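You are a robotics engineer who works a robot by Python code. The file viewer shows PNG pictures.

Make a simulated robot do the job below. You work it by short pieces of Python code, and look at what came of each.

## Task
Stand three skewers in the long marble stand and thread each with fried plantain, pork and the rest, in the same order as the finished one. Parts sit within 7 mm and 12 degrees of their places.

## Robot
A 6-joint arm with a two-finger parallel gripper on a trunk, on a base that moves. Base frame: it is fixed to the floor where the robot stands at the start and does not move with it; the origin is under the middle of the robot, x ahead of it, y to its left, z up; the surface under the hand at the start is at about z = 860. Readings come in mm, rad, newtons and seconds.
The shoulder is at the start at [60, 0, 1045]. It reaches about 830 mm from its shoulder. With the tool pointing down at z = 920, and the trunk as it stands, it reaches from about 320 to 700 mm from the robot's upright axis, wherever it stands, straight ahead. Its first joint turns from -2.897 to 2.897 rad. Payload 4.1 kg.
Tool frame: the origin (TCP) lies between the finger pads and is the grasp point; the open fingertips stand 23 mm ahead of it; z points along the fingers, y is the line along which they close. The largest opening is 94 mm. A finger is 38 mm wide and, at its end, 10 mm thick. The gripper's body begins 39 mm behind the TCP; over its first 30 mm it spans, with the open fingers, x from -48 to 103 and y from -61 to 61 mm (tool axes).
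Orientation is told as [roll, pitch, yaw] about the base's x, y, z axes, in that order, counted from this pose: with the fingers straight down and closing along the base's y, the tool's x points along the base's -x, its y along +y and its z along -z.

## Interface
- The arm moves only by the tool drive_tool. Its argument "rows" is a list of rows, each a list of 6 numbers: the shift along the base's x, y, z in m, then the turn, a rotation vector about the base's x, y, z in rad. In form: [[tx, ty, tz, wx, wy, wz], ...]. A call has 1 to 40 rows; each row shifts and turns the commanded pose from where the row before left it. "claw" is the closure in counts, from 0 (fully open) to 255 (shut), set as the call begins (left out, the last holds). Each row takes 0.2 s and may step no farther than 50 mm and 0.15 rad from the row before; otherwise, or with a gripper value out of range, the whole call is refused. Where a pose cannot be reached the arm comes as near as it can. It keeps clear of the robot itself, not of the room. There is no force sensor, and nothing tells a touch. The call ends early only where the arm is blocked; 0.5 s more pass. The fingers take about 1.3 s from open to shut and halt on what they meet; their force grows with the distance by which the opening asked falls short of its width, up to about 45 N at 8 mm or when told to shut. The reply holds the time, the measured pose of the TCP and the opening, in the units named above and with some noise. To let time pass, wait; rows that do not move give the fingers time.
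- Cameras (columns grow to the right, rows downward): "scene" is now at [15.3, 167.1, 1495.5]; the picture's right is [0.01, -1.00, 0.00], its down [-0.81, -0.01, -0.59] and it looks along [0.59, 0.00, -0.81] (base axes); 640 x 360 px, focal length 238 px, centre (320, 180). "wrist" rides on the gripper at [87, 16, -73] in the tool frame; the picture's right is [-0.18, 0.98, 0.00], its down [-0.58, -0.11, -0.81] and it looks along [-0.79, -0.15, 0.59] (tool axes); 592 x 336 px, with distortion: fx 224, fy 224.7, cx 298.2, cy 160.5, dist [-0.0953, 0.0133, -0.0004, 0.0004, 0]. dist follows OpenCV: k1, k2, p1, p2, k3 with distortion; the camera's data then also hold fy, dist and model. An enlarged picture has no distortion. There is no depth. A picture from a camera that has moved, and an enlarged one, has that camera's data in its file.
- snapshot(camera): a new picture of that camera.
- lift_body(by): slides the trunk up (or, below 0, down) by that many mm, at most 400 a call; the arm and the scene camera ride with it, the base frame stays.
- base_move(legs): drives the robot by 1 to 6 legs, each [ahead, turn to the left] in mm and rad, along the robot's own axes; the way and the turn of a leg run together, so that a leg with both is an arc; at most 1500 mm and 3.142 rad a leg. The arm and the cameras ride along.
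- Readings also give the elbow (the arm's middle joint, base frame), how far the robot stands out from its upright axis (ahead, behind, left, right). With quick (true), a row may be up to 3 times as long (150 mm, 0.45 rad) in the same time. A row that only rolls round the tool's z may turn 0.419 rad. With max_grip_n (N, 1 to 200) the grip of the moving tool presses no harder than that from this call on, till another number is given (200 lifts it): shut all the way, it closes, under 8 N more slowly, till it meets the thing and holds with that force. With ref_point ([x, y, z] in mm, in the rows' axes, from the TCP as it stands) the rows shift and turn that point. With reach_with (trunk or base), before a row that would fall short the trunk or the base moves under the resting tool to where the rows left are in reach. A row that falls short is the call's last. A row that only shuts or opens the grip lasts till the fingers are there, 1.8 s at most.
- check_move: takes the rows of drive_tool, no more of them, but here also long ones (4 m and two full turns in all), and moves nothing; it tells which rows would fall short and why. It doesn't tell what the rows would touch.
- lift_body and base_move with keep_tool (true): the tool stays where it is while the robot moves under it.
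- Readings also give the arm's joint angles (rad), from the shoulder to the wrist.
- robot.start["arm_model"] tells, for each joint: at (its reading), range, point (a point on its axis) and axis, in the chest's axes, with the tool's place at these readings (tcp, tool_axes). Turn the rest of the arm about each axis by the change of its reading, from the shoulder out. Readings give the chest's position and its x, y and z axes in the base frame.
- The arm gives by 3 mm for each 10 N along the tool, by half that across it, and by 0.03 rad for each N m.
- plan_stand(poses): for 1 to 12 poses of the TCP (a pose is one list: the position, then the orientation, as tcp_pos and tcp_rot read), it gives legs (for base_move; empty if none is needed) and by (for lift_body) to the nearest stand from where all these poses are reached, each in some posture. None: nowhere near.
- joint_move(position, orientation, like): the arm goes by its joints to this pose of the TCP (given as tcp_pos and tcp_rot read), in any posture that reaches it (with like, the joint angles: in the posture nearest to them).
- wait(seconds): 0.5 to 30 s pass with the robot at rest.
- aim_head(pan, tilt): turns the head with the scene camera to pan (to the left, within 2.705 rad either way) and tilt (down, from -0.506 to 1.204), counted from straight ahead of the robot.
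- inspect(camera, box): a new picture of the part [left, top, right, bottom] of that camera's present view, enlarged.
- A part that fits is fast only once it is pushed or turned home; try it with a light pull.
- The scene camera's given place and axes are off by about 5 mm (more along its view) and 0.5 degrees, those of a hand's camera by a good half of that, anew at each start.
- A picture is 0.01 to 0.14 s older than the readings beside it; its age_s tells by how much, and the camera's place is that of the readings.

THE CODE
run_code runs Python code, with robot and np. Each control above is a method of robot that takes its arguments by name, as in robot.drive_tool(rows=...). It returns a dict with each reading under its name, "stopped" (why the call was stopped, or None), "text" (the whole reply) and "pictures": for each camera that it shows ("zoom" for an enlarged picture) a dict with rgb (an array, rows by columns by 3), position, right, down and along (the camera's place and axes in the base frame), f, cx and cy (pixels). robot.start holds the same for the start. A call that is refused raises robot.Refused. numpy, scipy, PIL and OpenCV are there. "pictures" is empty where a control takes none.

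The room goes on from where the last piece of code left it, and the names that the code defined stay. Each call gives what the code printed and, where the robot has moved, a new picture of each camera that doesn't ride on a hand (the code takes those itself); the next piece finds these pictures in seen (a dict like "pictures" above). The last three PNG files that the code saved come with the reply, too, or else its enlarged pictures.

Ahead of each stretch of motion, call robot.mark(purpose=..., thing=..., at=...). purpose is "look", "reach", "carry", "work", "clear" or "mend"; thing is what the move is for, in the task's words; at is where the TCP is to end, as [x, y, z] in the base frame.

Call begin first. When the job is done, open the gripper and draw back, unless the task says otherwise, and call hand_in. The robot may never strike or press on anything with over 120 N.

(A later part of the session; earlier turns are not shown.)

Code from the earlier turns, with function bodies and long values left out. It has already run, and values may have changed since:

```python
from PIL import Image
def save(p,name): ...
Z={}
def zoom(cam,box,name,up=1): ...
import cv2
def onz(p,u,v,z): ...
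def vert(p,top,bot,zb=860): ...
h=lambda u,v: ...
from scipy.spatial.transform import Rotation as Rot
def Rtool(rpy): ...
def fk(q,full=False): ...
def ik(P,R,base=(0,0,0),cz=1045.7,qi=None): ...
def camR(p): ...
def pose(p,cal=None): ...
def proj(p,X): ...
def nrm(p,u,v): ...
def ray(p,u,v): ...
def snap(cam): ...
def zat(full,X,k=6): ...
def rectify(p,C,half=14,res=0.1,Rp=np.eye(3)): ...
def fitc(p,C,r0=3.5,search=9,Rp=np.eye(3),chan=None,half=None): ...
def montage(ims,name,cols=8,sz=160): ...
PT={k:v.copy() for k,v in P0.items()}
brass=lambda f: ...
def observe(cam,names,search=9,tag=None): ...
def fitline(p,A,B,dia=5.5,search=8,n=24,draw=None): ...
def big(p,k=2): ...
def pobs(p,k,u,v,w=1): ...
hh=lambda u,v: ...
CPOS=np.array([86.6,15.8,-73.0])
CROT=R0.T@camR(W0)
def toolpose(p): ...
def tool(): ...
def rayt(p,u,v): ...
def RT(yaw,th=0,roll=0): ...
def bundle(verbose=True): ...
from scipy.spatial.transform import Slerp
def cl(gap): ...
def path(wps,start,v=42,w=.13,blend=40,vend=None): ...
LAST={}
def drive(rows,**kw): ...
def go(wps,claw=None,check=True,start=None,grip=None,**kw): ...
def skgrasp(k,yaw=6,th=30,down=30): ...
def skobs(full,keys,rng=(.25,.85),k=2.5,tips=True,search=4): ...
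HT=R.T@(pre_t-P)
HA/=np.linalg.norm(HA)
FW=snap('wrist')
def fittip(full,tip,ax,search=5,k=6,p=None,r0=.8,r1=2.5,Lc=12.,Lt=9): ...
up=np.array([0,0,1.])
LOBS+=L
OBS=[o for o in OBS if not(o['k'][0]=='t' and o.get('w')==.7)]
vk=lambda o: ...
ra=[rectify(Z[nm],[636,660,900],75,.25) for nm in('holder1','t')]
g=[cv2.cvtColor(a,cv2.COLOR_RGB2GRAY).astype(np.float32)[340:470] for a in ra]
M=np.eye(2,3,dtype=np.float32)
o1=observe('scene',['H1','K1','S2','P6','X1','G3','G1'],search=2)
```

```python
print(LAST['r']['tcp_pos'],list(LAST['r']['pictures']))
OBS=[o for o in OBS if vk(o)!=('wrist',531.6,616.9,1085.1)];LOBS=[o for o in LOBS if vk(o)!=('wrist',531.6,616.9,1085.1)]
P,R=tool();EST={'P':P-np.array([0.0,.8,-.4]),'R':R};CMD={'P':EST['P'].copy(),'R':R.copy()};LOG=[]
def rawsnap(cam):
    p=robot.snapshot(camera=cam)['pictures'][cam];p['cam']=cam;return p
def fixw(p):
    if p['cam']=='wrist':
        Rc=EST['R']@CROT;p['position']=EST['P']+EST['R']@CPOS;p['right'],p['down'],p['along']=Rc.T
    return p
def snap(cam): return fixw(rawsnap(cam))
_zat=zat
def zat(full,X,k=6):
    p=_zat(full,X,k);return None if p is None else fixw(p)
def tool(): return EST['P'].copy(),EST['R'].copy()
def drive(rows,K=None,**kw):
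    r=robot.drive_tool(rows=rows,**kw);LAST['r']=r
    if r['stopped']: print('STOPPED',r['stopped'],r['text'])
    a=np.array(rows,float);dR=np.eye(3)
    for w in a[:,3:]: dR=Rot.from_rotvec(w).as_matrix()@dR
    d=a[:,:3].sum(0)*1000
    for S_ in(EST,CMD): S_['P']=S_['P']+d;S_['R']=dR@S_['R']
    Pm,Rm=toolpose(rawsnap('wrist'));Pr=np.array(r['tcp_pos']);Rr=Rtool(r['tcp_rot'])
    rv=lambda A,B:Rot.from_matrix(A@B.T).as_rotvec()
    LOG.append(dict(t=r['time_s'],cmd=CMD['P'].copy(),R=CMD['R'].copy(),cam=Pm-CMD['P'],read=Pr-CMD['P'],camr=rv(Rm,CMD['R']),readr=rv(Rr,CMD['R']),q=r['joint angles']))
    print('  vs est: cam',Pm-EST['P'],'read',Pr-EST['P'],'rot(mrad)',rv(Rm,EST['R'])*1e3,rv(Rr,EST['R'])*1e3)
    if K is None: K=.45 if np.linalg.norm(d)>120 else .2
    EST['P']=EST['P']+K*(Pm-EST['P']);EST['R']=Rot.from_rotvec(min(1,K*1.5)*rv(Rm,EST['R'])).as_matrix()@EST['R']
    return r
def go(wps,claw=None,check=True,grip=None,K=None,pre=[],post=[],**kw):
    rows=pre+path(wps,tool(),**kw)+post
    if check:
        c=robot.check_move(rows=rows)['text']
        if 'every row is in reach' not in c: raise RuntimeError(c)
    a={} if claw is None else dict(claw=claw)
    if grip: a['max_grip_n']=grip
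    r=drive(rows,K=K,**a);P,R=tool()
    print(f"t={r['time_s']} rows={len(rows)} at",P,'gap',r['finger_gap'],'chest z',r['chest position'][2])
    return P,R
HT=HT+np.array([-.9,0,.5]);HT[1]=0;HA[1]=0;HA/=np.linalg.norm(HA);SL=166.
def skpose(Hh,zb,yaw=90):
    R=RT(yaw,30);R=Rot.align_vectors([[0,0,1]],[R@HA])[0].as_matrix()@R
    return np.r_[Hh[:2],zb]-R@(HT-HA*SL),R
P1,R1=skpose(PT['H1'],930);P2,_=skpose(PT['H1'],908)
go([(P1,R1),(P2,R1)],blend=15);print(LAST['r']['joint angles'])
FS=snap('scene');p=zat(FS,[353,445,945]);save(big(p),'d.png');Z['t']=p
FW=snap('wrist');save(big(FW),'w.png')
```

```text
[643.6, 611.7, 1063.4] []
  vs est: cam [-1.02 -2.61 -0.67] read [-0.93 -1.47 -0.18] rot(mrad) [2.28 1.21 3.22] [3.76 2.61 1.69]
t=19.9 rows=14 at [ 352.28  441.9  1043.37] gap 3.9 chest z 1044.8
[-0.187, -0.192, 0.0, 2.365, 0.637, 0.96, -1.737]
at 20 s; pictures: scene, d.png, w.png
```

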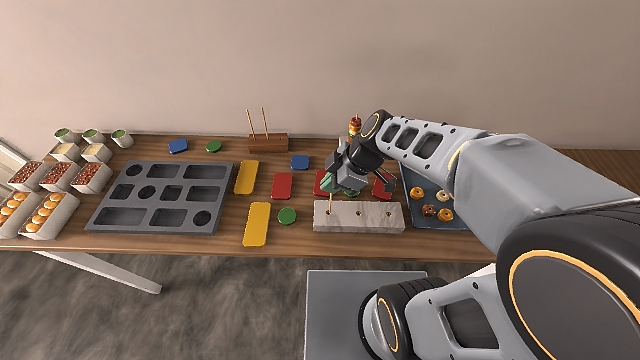

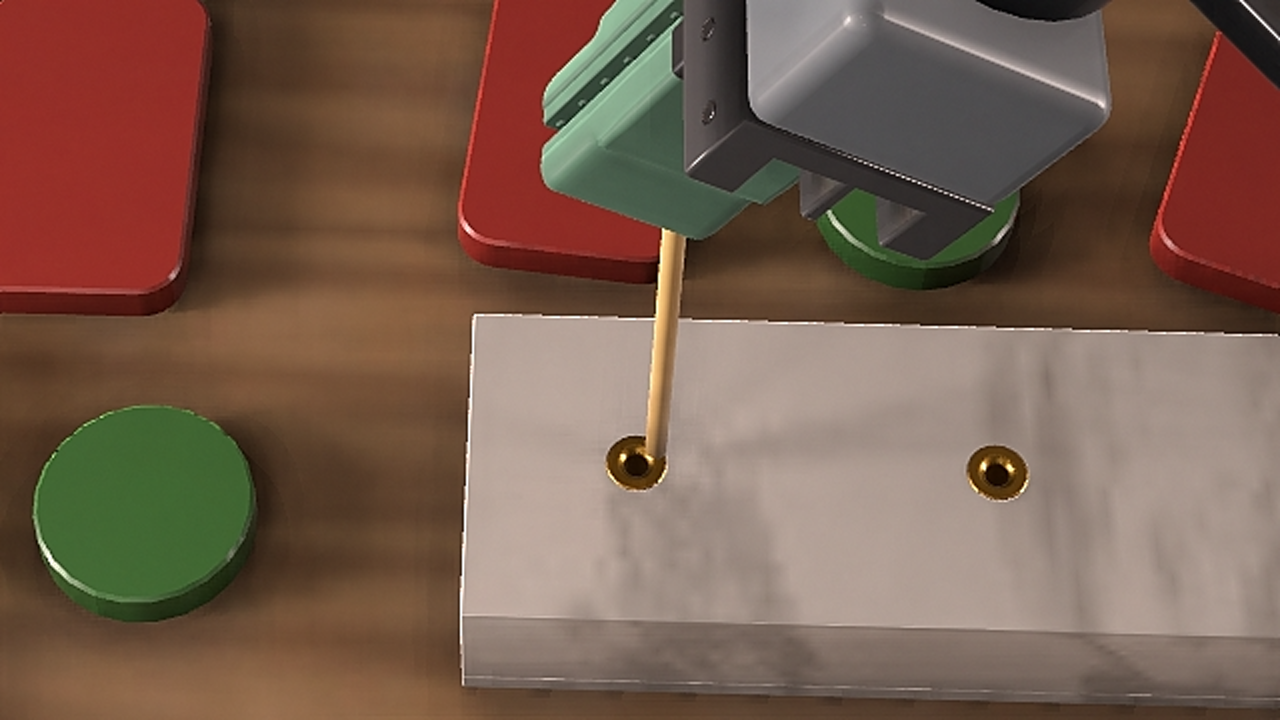

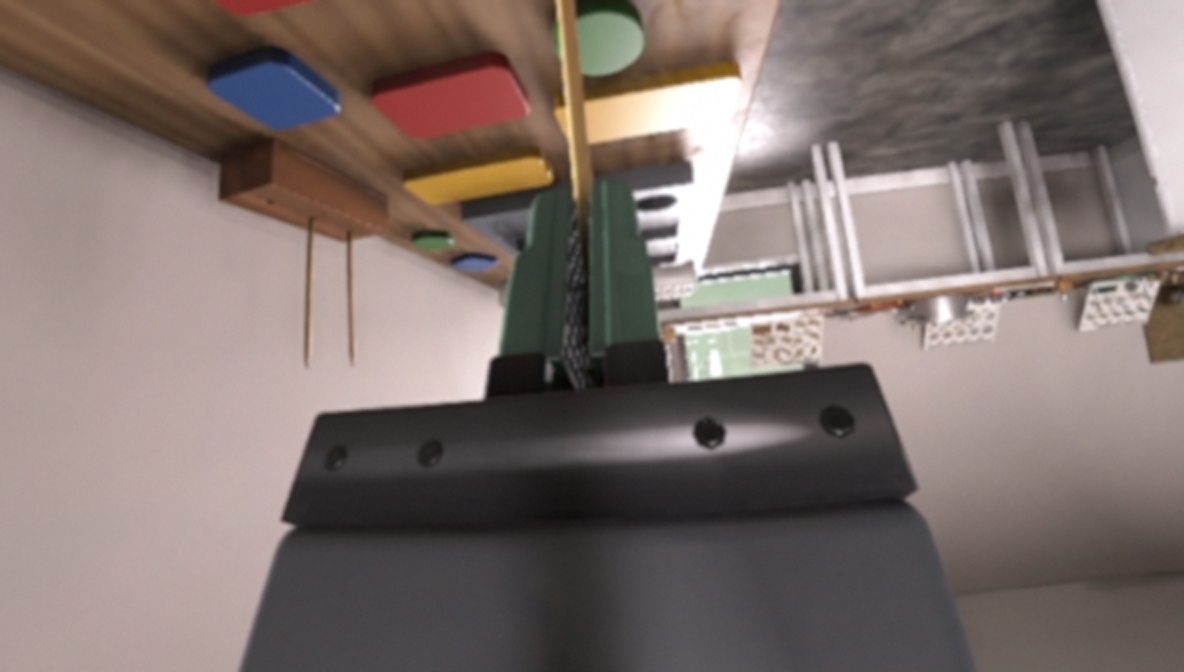

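```python
def heldend(FS,Hh,search=6):
    P,R=tool();E=P+R@(HT-HA*SL);a=R@HA
    p=zat(FS,E+a*30);d=big(p)
    l=fitline(p,E+a*18,E+a*85,5.0,search=search,draw=d)
    oo,Rc=pose(l);n=Rc@np.cross(np.r_[l['ns'][0],1],np.r_[l['ns'][1],1]);n/=np.linalg.norm(n)
    ex=R[:,0]-a*(R[:,0]@a);ex/=np.linalg.norm(ex)
    on=lambda X:X+ex*((oo-X)@n)/(ex@n)
    E2,T2=on(E),on(E+a*SL);a2=(T2-E2)/np.linalg.norm(T2-E2)
    ob,v=fittip(FS,E2,-a2,2.5,p=p,r0=2.5,r1=2.5)
    X,r,s,v2=fitc(p,Hh,6.8,2,chan=brass)
    print('w',round(l['w'],2),'end',E2,'top',T2,'lean deg',np.degrees(a2[:2]),'| end seen at',onz(p,*proj(p,ob['X'])[0],E2[2]),'bush',X,round(s,2))
    montage([('end',v),('bush',v2),('l',d[:,280:1000])],'m.png',3,420)
    return E2,a2,p
E2,a2,p=heldend(FS,PT['H1'])
print(PT['H1'])
T,L=skobs(FW,'AB',rng=(.2,.85),k=5,search=3)
```

```text
w 5.04 end [352.17 441.03 907.7 ] top [ 352.3   440.99 1073.7 ] lean deg [ 0.05 -0.01] | end seen at [350.85 441.03 907.7 ] bush [352.88 445.11 899.85] 0.25
[352.73 445.06 899.85]
tip A [-1.03  0.67 -1.92] 3.42
line A 4.05 [1.58 1.19] 1.95
tip B [-1.11  0.83 -2.46] 3.52
line B 5.05 [2.08 1.71] 1.48
at 20 s; pictures: m.png, sk_wrist.png
```

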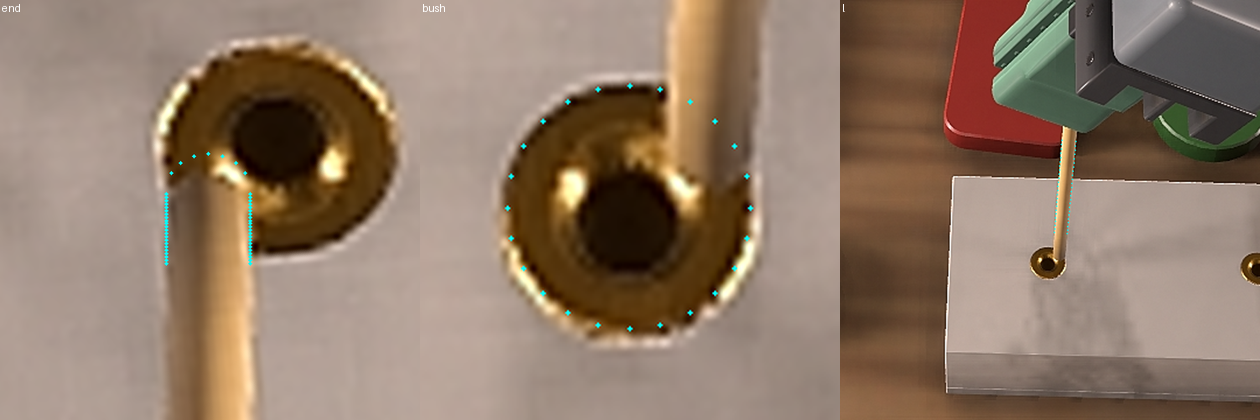

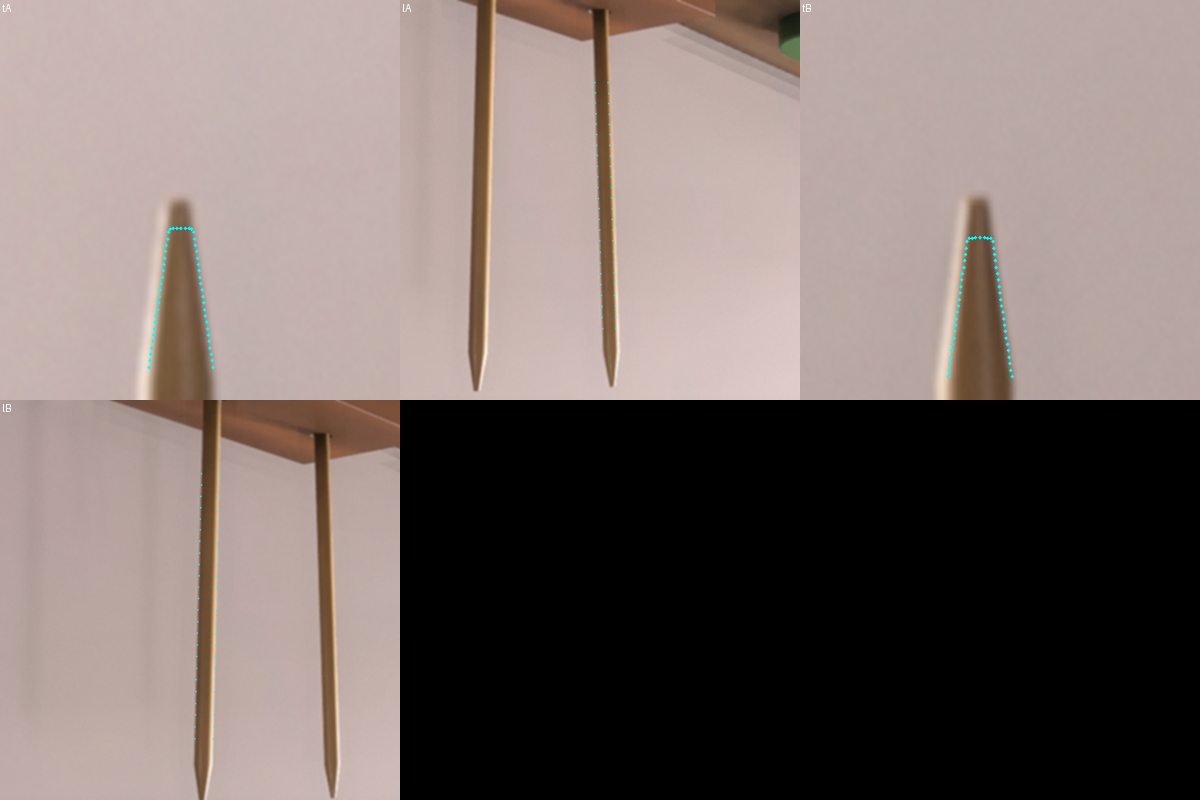

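```python
P,R=tool();HT=R.T@(E2+a2*SL-P);HA=R.T@a2;print(HT,HA)
dl=np.r_[PT['H1'][:2]-E2[:2],-4.5];dl[0]=0.4
go([(P+dl,R)],v=15)
FS=snap('scene');E2,a2,p=heldend(FS,PT['H1'],3)
```

```text
[-14.25   0.   -26.78] [-0.5   0.   -0.87]
  vs est: cam [-1.04 -1.72  1.46] read [-0.28 -0.23  0.73] rot(mrad) [-0.11 -0.79 -1.64] [ 2.22  1.79 -0.48]
t=20.6 rows=2 at [ 352.47  445.58 1039.17] gap 3.9 chest z 1044.8
w 5.0 end [352.39 445.16 903.49] top [ 352.49  445.13 1069.49] lean deg [ 0.03 -0.01] | end seen at [352.05 445.03 903.49] bush [352.81 445.09 899.85] 0.25
at 21 s; pictures: scene, m.png
```

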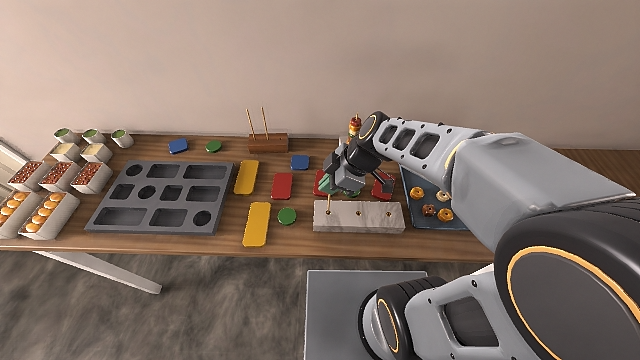

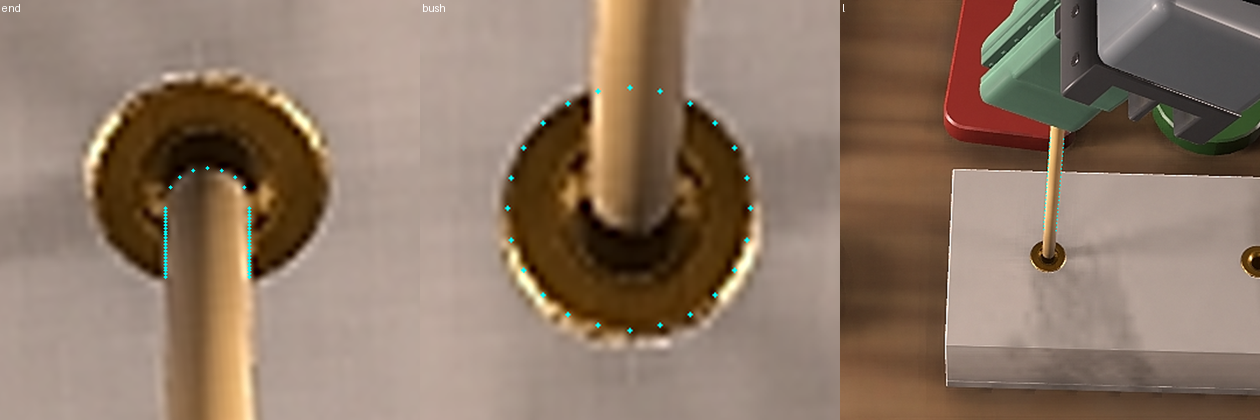

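```python
P,R=tool()
robot.mark(purpose='work',thing='skewer',at=(P+[0.4,0,-36]).round(1).tolist())
def fingerpic(name='d.png'):
    FS=snap('scene');P,R=tool();p=zat(FS,P-[0,0,60]);save(big(p),name);return p
pA=fingerpic('a.png')
go([(P+[0.4,0,-33.3],R)],v=10,K=0)
pB=fingerpic('b.png')
```

```text
vs est: cam [-0.71 -1.19  0.32] read [0.63 0.12 0.83] rot(mrad) [-0.42  5.99 -1.63] [ 1.26  7.23 -0.01]
t=22.0 rows=6 at [ 352.87  445.58 1005.87] gap 3.9 chest z 1044.8
at 22 s; pictures: scene, a.png, b.png
```

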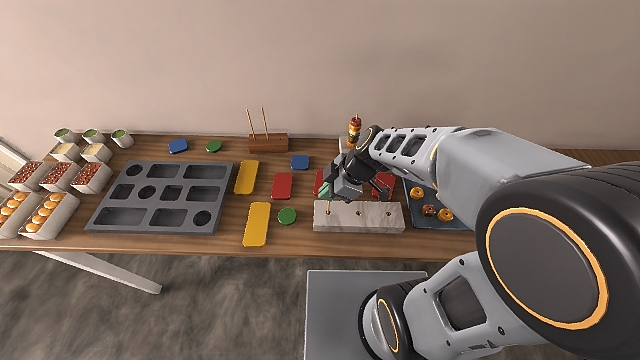

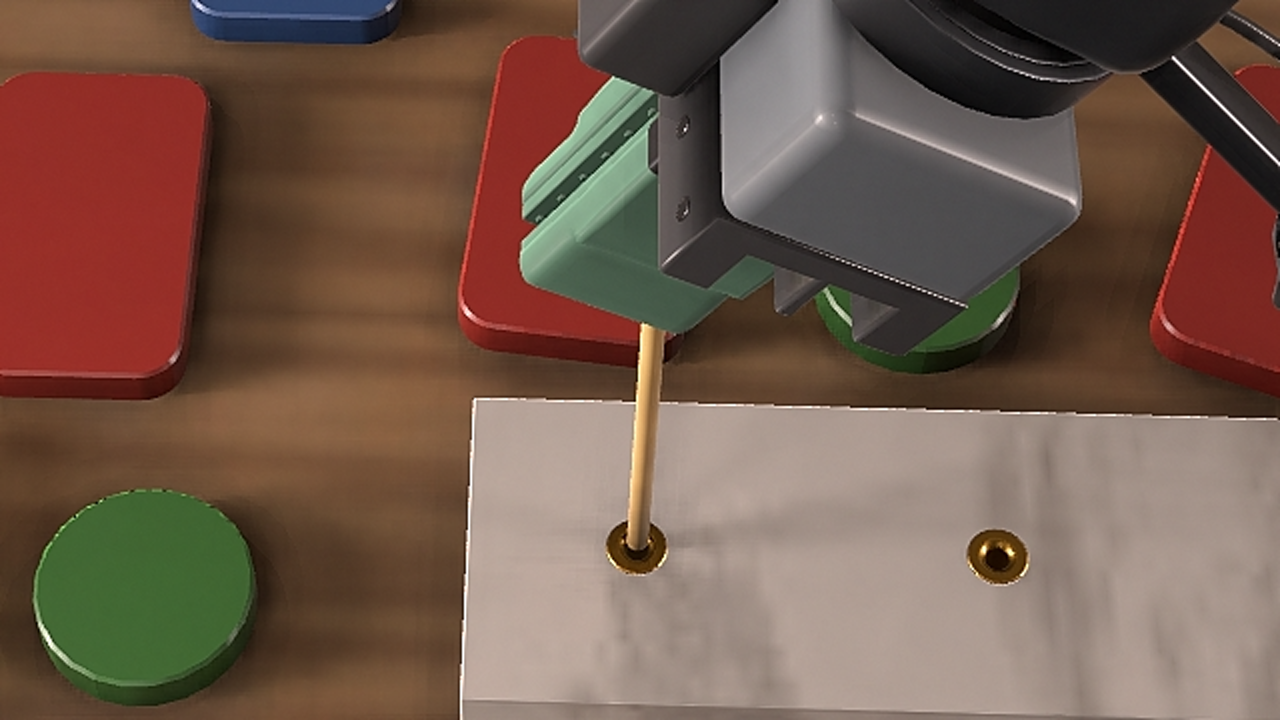

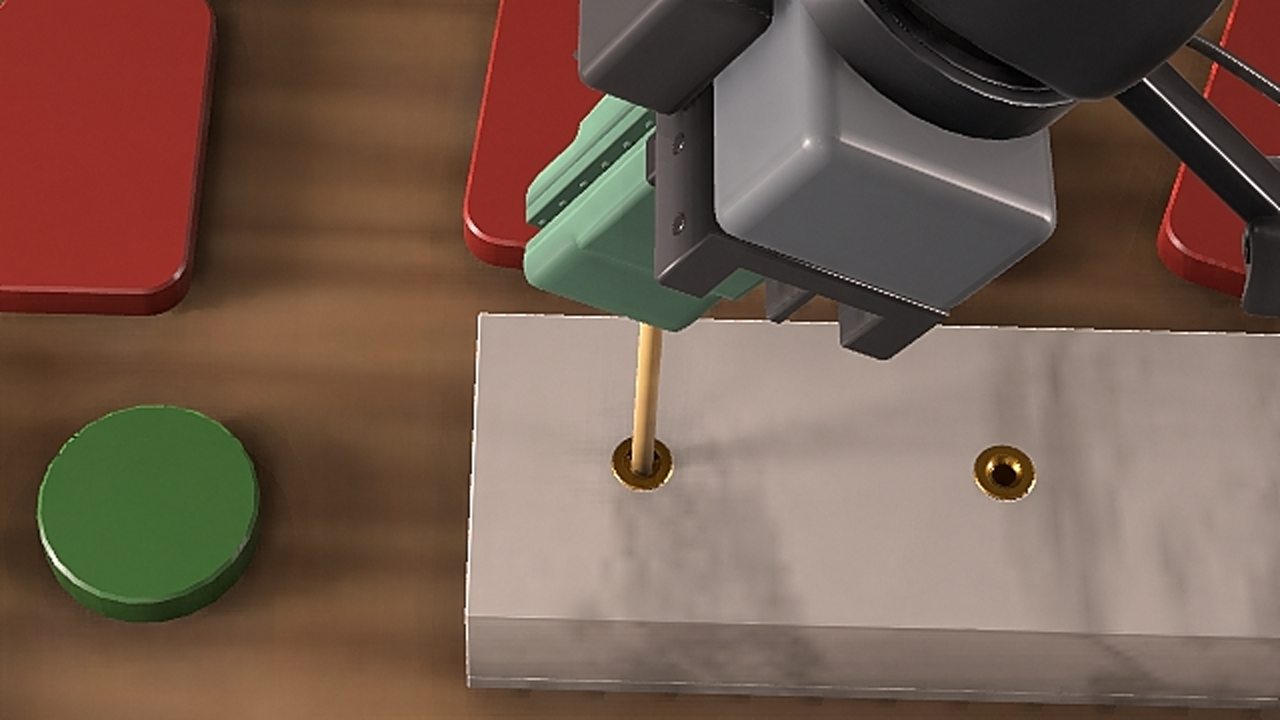

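```python
def handshift(pa,pb,X):
    """how far the finger at X (in picture a) has moved in picture b, as height in mm"""
    A=rectify(pa,X,14,.1);B=rectify(pb,X,14,.1)
    g=[cv2.cvtColor(a,cv2.COLOR_RGB2GRAY).astype(np.float32) for a in(A,B)]
    M=cv2.findTransformECC(g[0],g[1],np.eye(2,3,dtype=np.float32),cv2.MOTION_TRANSLATION)[1]
    o,_=pose(pa);d=X-o;dx,dy=-M[1,2]*.1,-M[0,2]*.1
    return round(dx*-d[2]/d[0],2),round(dy,2)
P,R=tool();mk=P+R@[-10,48,-50]
go([(P+[0,0,-4],R)],v=6,K=0)
pC=fingerpic('c.png');print('body moved (dz,dy)',handshift(pB,pC,mk))
```

```text
vs est: cam [ 0.16 -2.37  3.77] read [-0.17  0.12  2.43] rot(mrad) [ 1.67  5.04 -2.94] [ 3.26  4.63 -0.49]
t=22.8 rows=2 at [ 352.87  445.58 1001.87] gap 3.9 chest z 1045.6
body moved (dz,dy) (np.float64(-0.69), np.float32(-0.18))
at 23 s; pictures: scene, c.png
```

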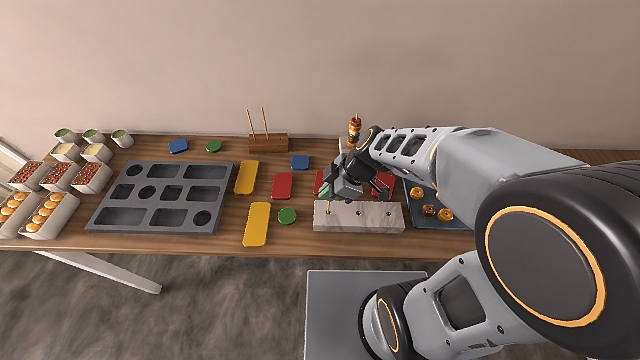

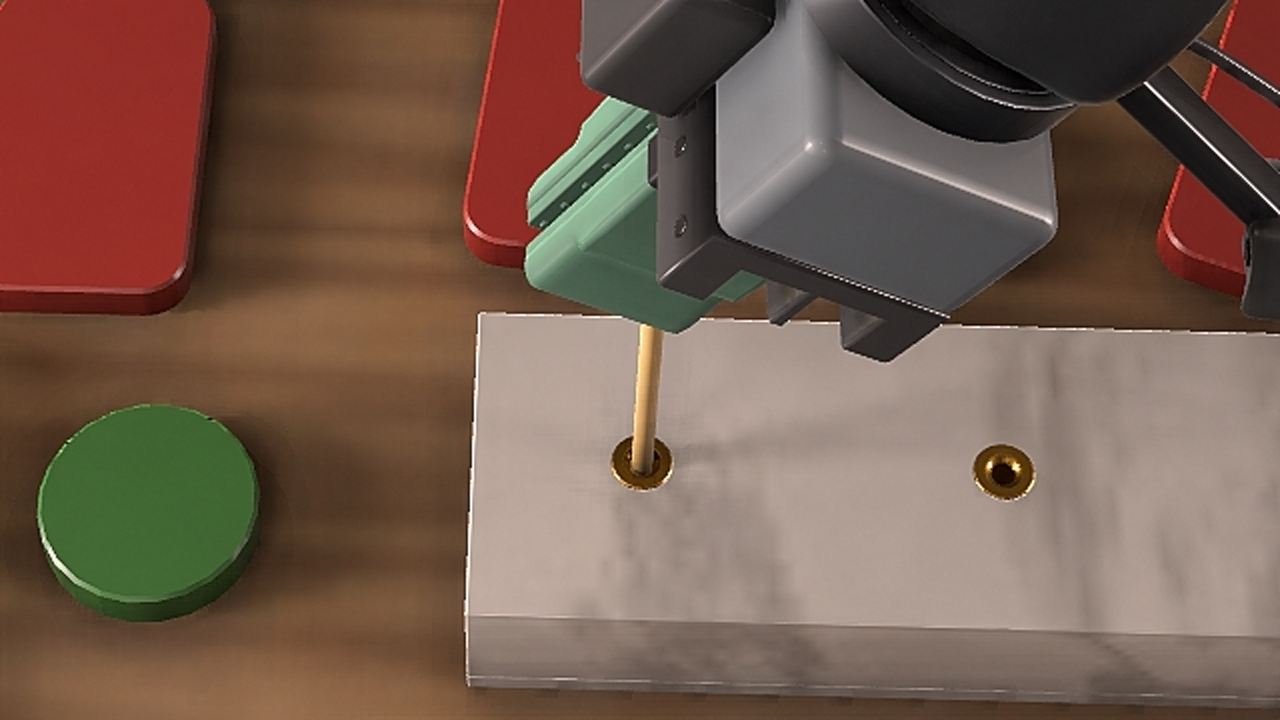

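```python
P,R=tool()
go([(P+[0,0,5.8],R)],v=8,K=0)
pD=fingerpic('c.png');print('body moved (dz,dy) from the first touch',handshift(pB,pD,mk))
```

```text
vs est: cam [ 0.02 -0.84  0.44] read [-1.57 -0.58 -0.97] rot(mrad) [ 2.    2.97 -1.31] [ 3.26  3.76 -1.99]
t=23.5 rows=3 at [ 352.87  445.58 1007.67] gap 3.9 chest z 1045.3
body moved (dz,dy) from the first touch (np.float64(-0.11), np.float32(-0.16))
at 24 s; pictures: scene, c.png
```

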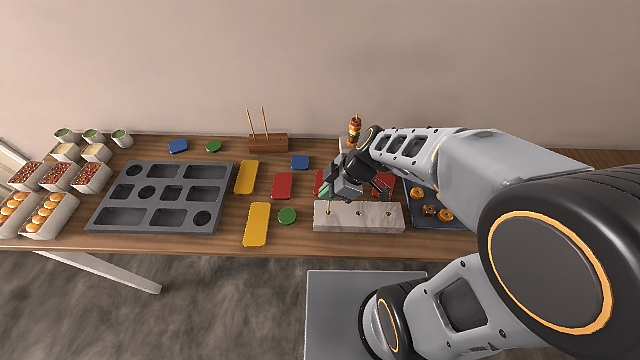

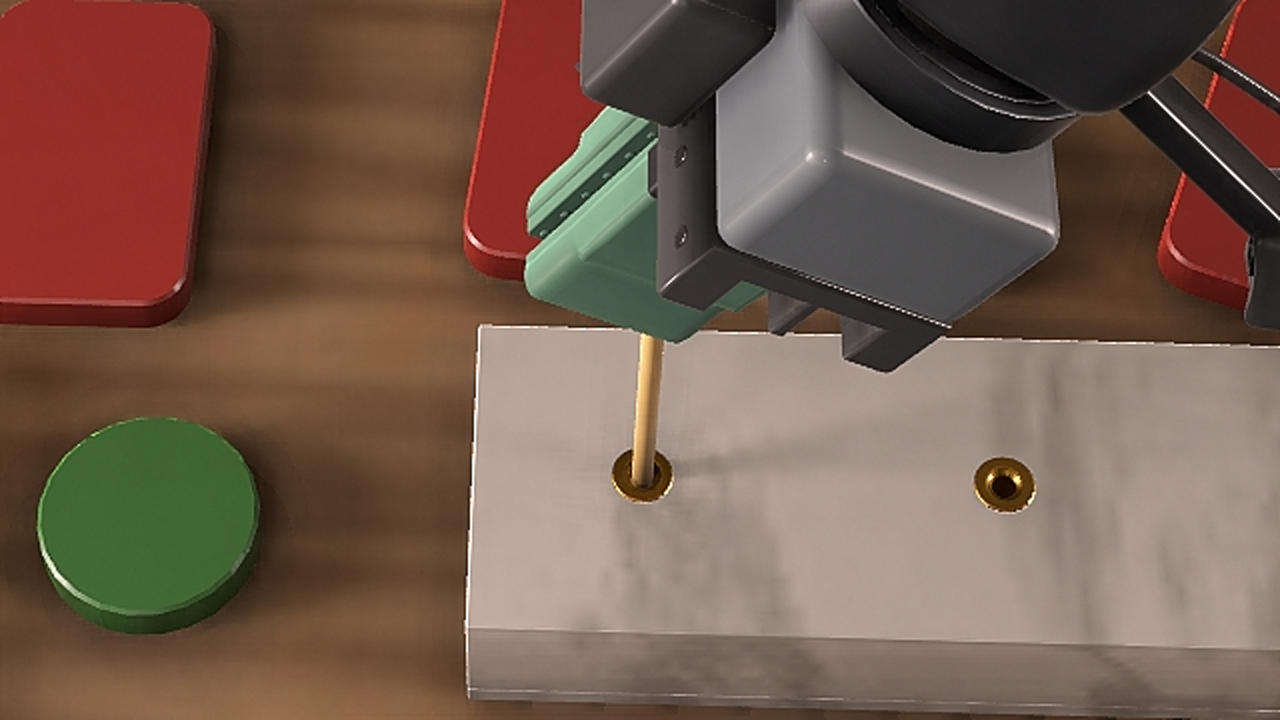

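```python
def wref():
    FW=snap('wrist');P,R=tool()
    return [zat(FW,X) for X in(np.array([640,657,1020.]),np.array([460,565,870.]),P+np.array([-700,3000,-50.]))]
def wshift(A,B):
    out=[]
    for a,b in zip(A,B):
        g=[cv2.cvtColor(x['rgb'],cv2.COLOR_RGB2GRAY).astype(np.float32) for x in(a,b)]
        M=np.array([[1,0,b['cx']-a['cx']],[0,1,b['cy']-a['cy']]],np.float32)
        M=cv2.findTransformECC(g[0],g[1],M,cv2.MOTION_TRANSLATION)[1]
        out.append(np.array([M[0,2]-b['cx']+a['cx'],M[1,2]-b['cy']+a['cy']])/a['f']*1e3)
    return np.array(out)
wA=wref();P,R=tool()
go([(P+[0,0,-2.6],R)],v=8,K=0)
wB=wref();print(wshift(wA,wB))
pE=fingerpic('c.png');print('body moved (dz,dy)',handshift(pD,pE,mk))
save(np.hstack([x['rgb'] for x in wB]),'w.png')
```

```text
vs est: cam [-0.67 -0.07  1.06] read [-1.47  0.52  0.53] rot(mrad) [-0.58  2.32 -0.43] [ 3.26  3.76 -1.99]
t=24.2 rows=2 at [ 352.87  445.58 1005.07] gap 3.9 chest z 1045.4
[[ 6.25 -2.25]
 [-0.56  3.46]
 [ 0.54  0.92]]
body moved (dz,dy) (np.float64(-0.11), np.float32(-0.07))
at 24 s; pictures: scene, c.png, w.png
```

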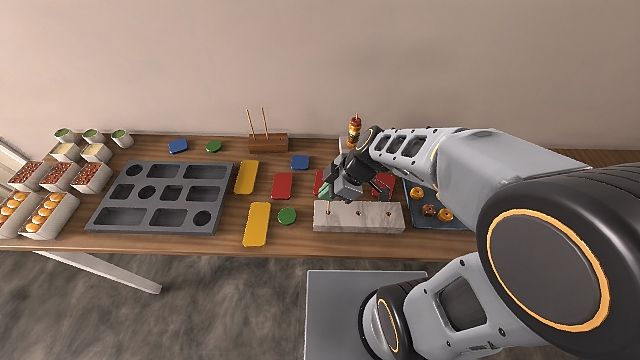

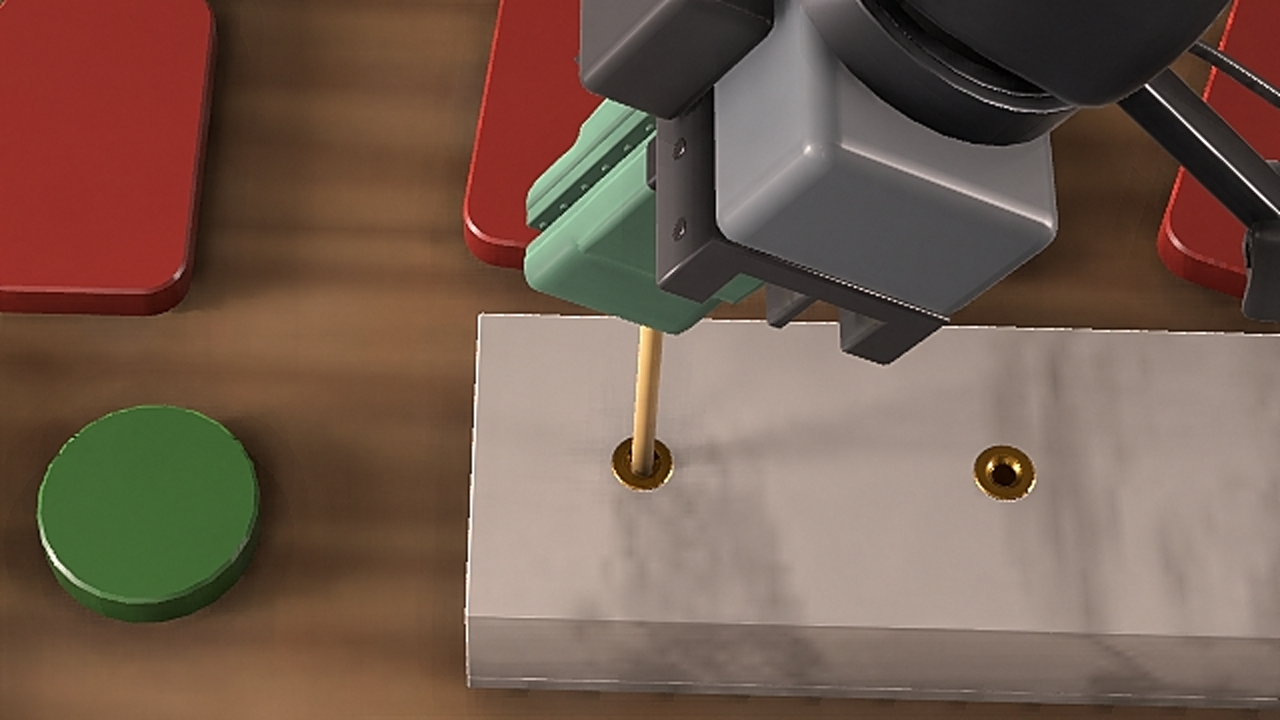

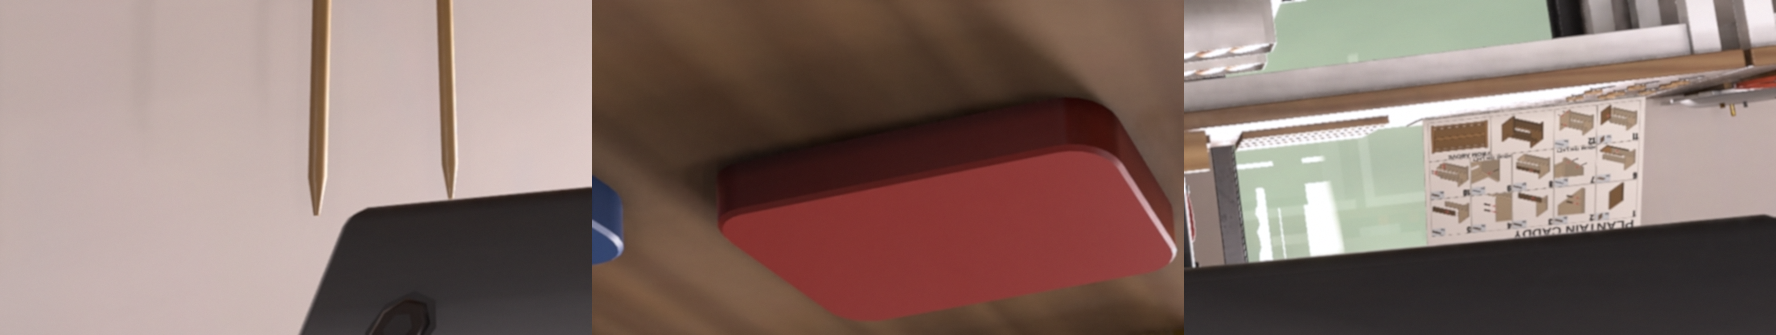

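```python
for k in 'AB':
    for s in 'tb': PT[s+k+'_old']=None
for k in [k for k in PT if k.endswith('_old')]: del PT[k]
SH={'A':np.array([-.3,-.6,0]),'B':np.array([-.3,-.6,0])}
def toskewer(k,lift=True):
    P,R=tool();G,RG,ax=skgrasp(k);G=G+SH[k]
    robot.mark(purpose='clear',thing='skewer',at=(P-R[:,2]*70).round(1).tolist())
    r=drive([[0]*6],claw=cl(28),K=0);print('gap',r['finger_gap'])
    robot.mark(purpose='reach',thing='skewer',at=G.round(1).tolist())
    go([(P-R[:,2]*70+[0,0,25],R),(G-RG[:,2]*95,RG),(G,RG)],blend=35,vend=.2,K=.6)
    FW=snap('wrist');save(big(FW),'w.png');P,R=tool()
    a,b=PT['b'+k]+SH[k],PT['t'+k]+SH[k];p=zat(FW,a+(b-a)*.6,2);l=fitline(p,a+(b-a)*.45,a+(b-a)*.75,5.,search=4)
    print('skewer in tool',R.T@(b-P),R.T@(a-P),'seen off',l['off'],l['w'])
toskewer('B')
FS=snap('scene');p=zat(FS,[353,445,960]);save(big(p),'d.png')
```

```text
vs est: cam [-0.57  0.02  0.93] read [-1.37  0.62  0.33] rot(mrad) [-0.83  2.54 -0.49] [ 3.26  3.76 -1.99]
gap 28.0
  vs est: cam [-0.15 -0.09 -0.32] read [-0.85 -0.26  0.02] rot(mrad) [-1.21 -3.39  7.44] [-1.45 -6.69  7.57]
t=29.5 rows=19 at [ 639.46  657.61 1005.59] gap 28.0 chest z 1045.0
skewer in tool [-15.25   0.   -26.06] [52.99  0.21 91.39] seen off [-0.38 -0.54] 4.770870446984828
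at 29 s; pictures: scene, w.png, d.png
```

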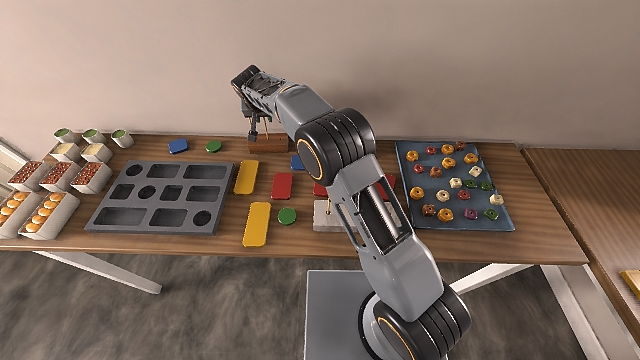

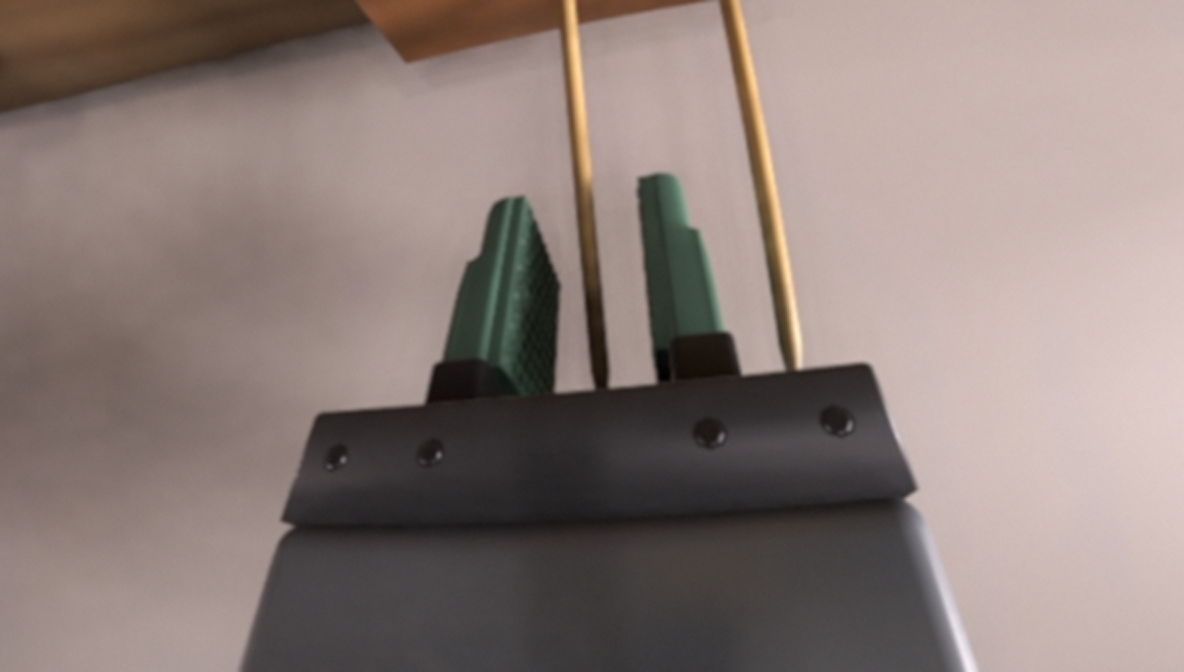

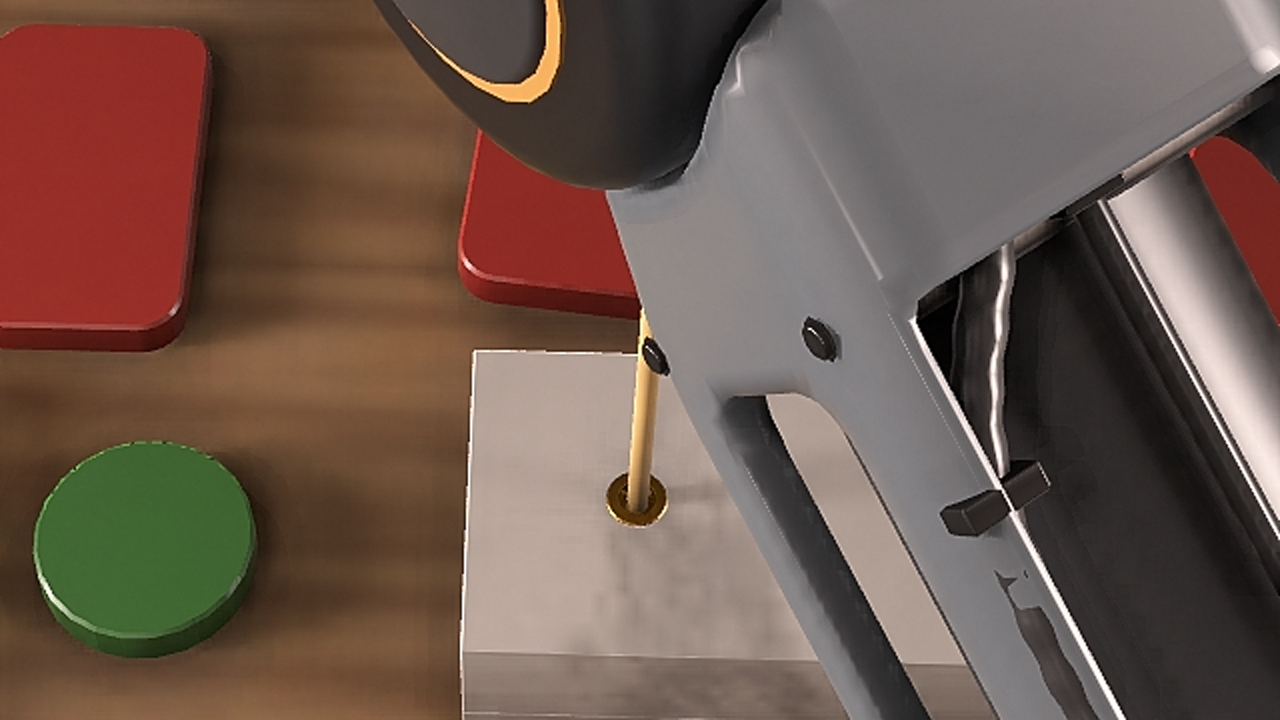

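```python
def takeskewer(k,Hk):
    global HT,HA
    r=drive([[0]*6],claw=255,K=0);print('gap',r['finger_gap']);assert 2.5<r['finger_gap']<5.5
    P,R=tool();t,b=PT['t'+k]+SH[k],PT['b'+k]+SH[k];HT=R.T@(t-P);HA=R.T@(t-b);HT[1]=0;HA[1]=0;HA/=np.linalg.norm(HA);ax=R@HA
    Hh=PT[Hk];P1,R1=skpose(Hh,930);P2,_=skpose(Hh,906)
    robot.mark(purpose='carry',thing='skewer',at=P2.round(1).tolist())
    up_=path([(P+ax*42,R)],(P,R),v=25,vend=1)
    Pm=P+ax*42;Rv=Slerp([0,1],Rot.from_matrix([R,R1]))(.8).as_matrix()
    rest=path([(P+ax*64,R),(P1+[75,25,4],Rv),(P1,R1),(P2,R1)],(Pm,R),blend=30,vend=.25)
    rows=up_+rest;c=robot.check_move(rows=rows)['text'];assert 'every row is in reach' in c,c
    r=drive(rows,K=.6);print(r['time_s'],len(rows),r['finger_gap'])
    return heldend(snap('scene'),Hh)
E2,a2,p=takeskewer('B','H2');print(PT['H2'])
```

```text
vs est: cam [ 0.05  0.44 -0.5 ] read [-0.66  0.29 -0.19] rot(mrad) [-0.55 -0.63  0.61] [-1.23 -3.73  0.39]
gap 4.0
  vs est: cam [ 1.04 -0.23 -0.72] read [ 1.21 -0.19 -0.1 ] rot(mrad) [ 1.91  7.15 -7.81] [ 1.69  8.63 -7.77]
34.9 18 4.0
w 4.85 end [352.74 359.63 905.57] top [ 353.81  359.34 1071.57] lean deg [ 0.37 -0.1 ] | end seen at [352.59 359.52 905.57] bush [353.08 360.08 899.67] 0.24
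[352.99 360.08 899.67]
at 35 s; pictures: scene, m.png
```

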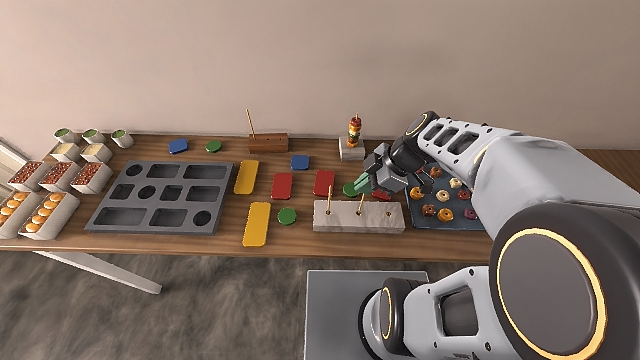

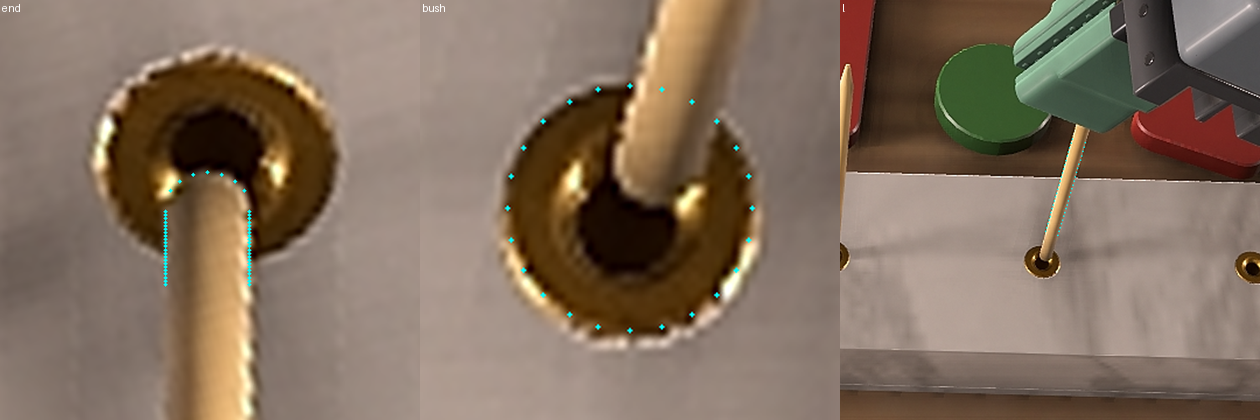

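```python
def pushhome(Hk,E2):
    P,R=tool();d=PT[Hk][:2]-E2[:2];Pb=P+np.r_[d,870.2-E2[2]]
    robot.mark(purpose='work',thing='skewer',at=Pb.round(1).tolist())
    go([(P+np.r_[d,-3],R),(Pb+[0,0,-4],R)],v=11,K=0,blend=2)
    pC=fingerpic('a.png');mk=Pb+R@[-10,48,-50]
    go([(Pb+[0,0,1.8],R)],v=8,K=0)
    pD=fingerpic('b.png');print('body moved under the pull (5.8 asked)',handshift(pC,pD,mk))
pushhome('H2',E2)
```

```text
vs est: cam [-0.33 -0.71  2.97] read [-0.97  0.3   3.8 ] rot(mrad) [5.4  0.26 7.27] [ 3.94 -0.43  4.75]
t=36.6 rows=6 at [ 353.87  360.3  1002.  ] gap 4.0 chest z 1044.7
  vs est: cam [-0.35 -0.75 -0.96] read [-0.37  1.4  -1.7 ] rot(mrad) [-1.92  1.33  7.23] [-4.04  2.23  8.26]
t=37.4 rows=3 at [ 353.87  360.3  1007.8 ] gap 4.0 chest z 1044.4
body moved under the pull (5.8 asked) (np.float64(0.2), np.float32(0.11))
at 37 s; pictures: scene, a.png, b.png
```

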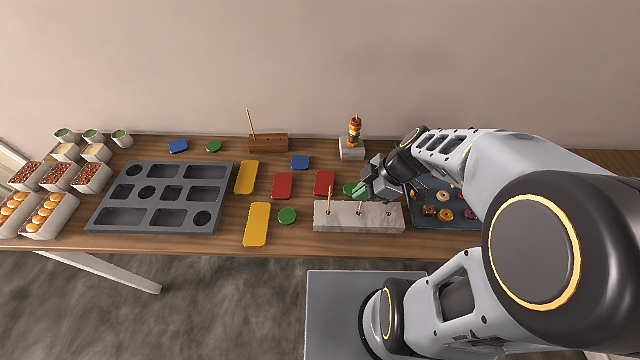

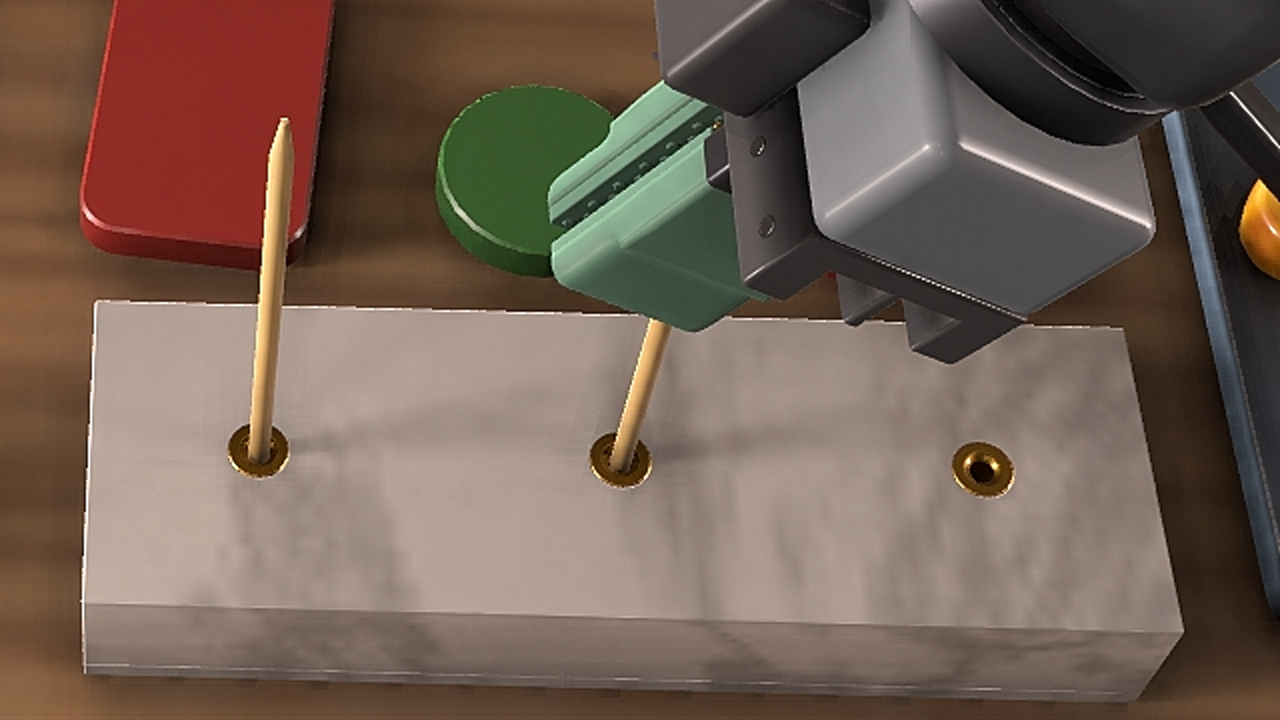

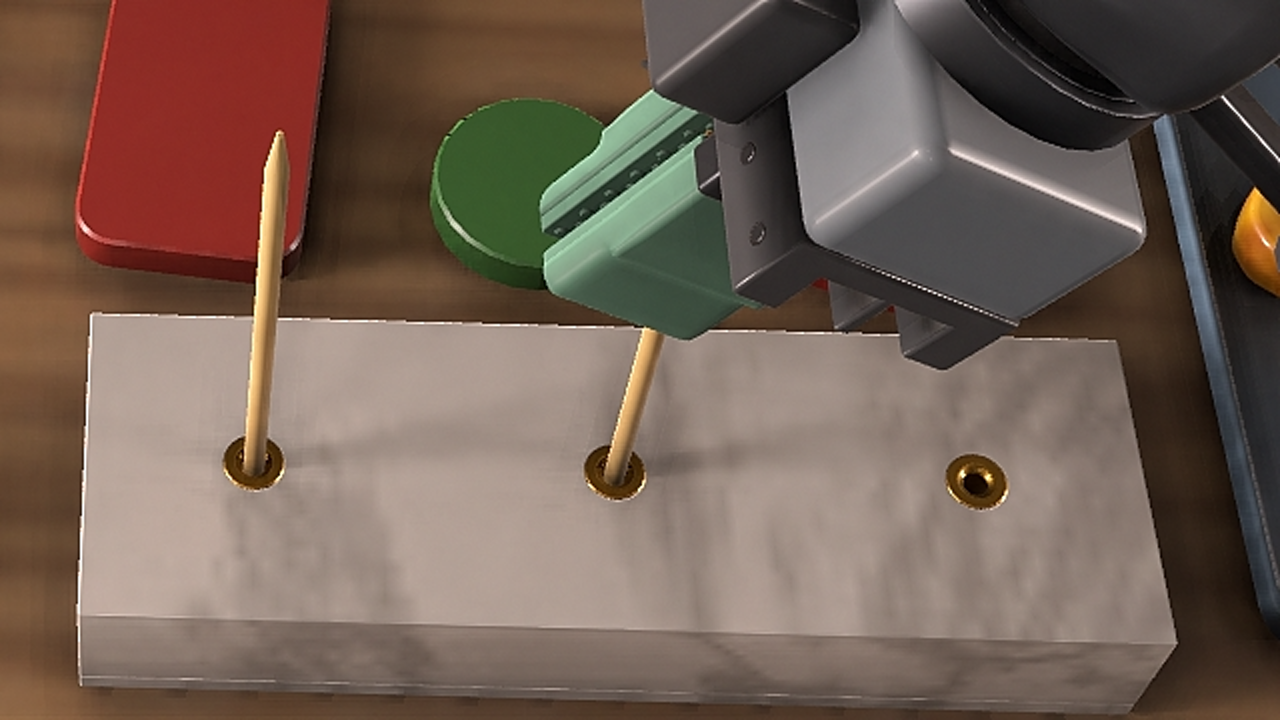

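```python
def tmatch(a,b,c,hw=22,sr=30,c2=None):
    ga,gb=[cv2.cvtColor(x,cv2.COLOR_RGB2GRAY).astype(np.float32) for x in(a,b)];u,v=map(int,c);u2,v2=map(int,c if c2 is None else c2)
    T=ga[v-hw:v+hw+1,u-hw:u+hw+1];l,t=max(0,u2-hw-sr),max(0,v2-hw-sr);S=cv2.matchTemplate(gb[t:v2+hw+sr+1,l:u2+hw+sr+1],T,cv2.TM_CCOEFF_NORMED)
    i,j=np.unravel_index(S.argmax(),S.shape);sub=lambda m,z,p:.5*(m-p)/(m-2*z+p)
    return np.array([l+j+hw+sub(*S[i,j-1:j+2])-u,t+i+hw+sub(*S[i-1:i+2,j])-v]),S.max()
A_,B_=[np.array(Image.open(n)) for n in('a.png','b.png')]
ref=tmatch(A_,B_,(258,452))[0];print('2nd: ref',ref,tmatch(A_,B_,(983,470))[0])
for c in[(560,240),(690,322),(758,146),(767,226),(935,148),(950,355)]: print(c,tmatch(A_,B_,c)[0]-ref)
for nm,(a,b) in dict(BC=(pB,pC),CD=(pC,pD),DE=(pD,pE)).items():
    a2_,b2_=big(a),big(b);dv=13 if nm=='DE' else 0
    ref=tmatch(a2_,b2_,(1003,472+dv))[0];print(nm,[tmatch(a2_,b2_,(u,v+dv))[0]-ref for u,v in[(535,240),(675,322),(680,145),(680,225),(810,143),(880,352)]])
for a,b,cs in zip(wA,wB,[[(317,190),(449,175)],[(135,190),(560,250)],[(300,150),(60,140),(540,70)]]):
    for c in cs:
        d,s=tmatch(a['rgb'],b['rgb'],c,hw=20,sr=20);d=d-[b['cx']-a['cx'],b['cy']-a['cy']];print(c,d/a['f']*1e3,round(s,3))
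```

```text
2nd: ref [-4.98 12.21] [-6.22 12.35]
(560, 240) [-3.09 -3.41]
(690, 322) [-2.11 -4.25]
(758, 146) [-4.98 -4.96]
(767, 226) [-5.11 -4.58]
(935, 148) [-5.69 -6.22]
(950, 355) [-2.8  -6.11]
BC [array([1.65, 2.31]), array([0.95, 2.37]), array([2.72, 2.79]), array([2.76, 2.86]), array([2.9 , 3.57]), array([2.14, 2.66])]
CD [array([-0.5 , -3.03]), array([-0.33, -2.51]), array([-0.53, -2.36]), array([-0.44, -2.24]), array([ 0.23, -2.17]), array([ 0.59, -2.02])]
DE [array([0.18, 3.33]), array([-0.75,  3.67]), array([-1.7 ,  5.54]), array([-1.56,  5.32]), array([-1.65,  5.01]), array([-1.6 ,  3.94])]
(317, 190) [6.8  0.87] 0.987
(449, 175) [5.68 1.16] 0.99
(135, 190) [-1.86  3.25] 0.987
(560, 250) [0.01 3.42] 0.997
(300, 150) [0.59 1.09] 0.979
(60, 140) [-0.08  1.26] 0.977
(540, 70) [0.97 1.11] 0.977
at 37 s; pictures: none, as the robot has not moved
```

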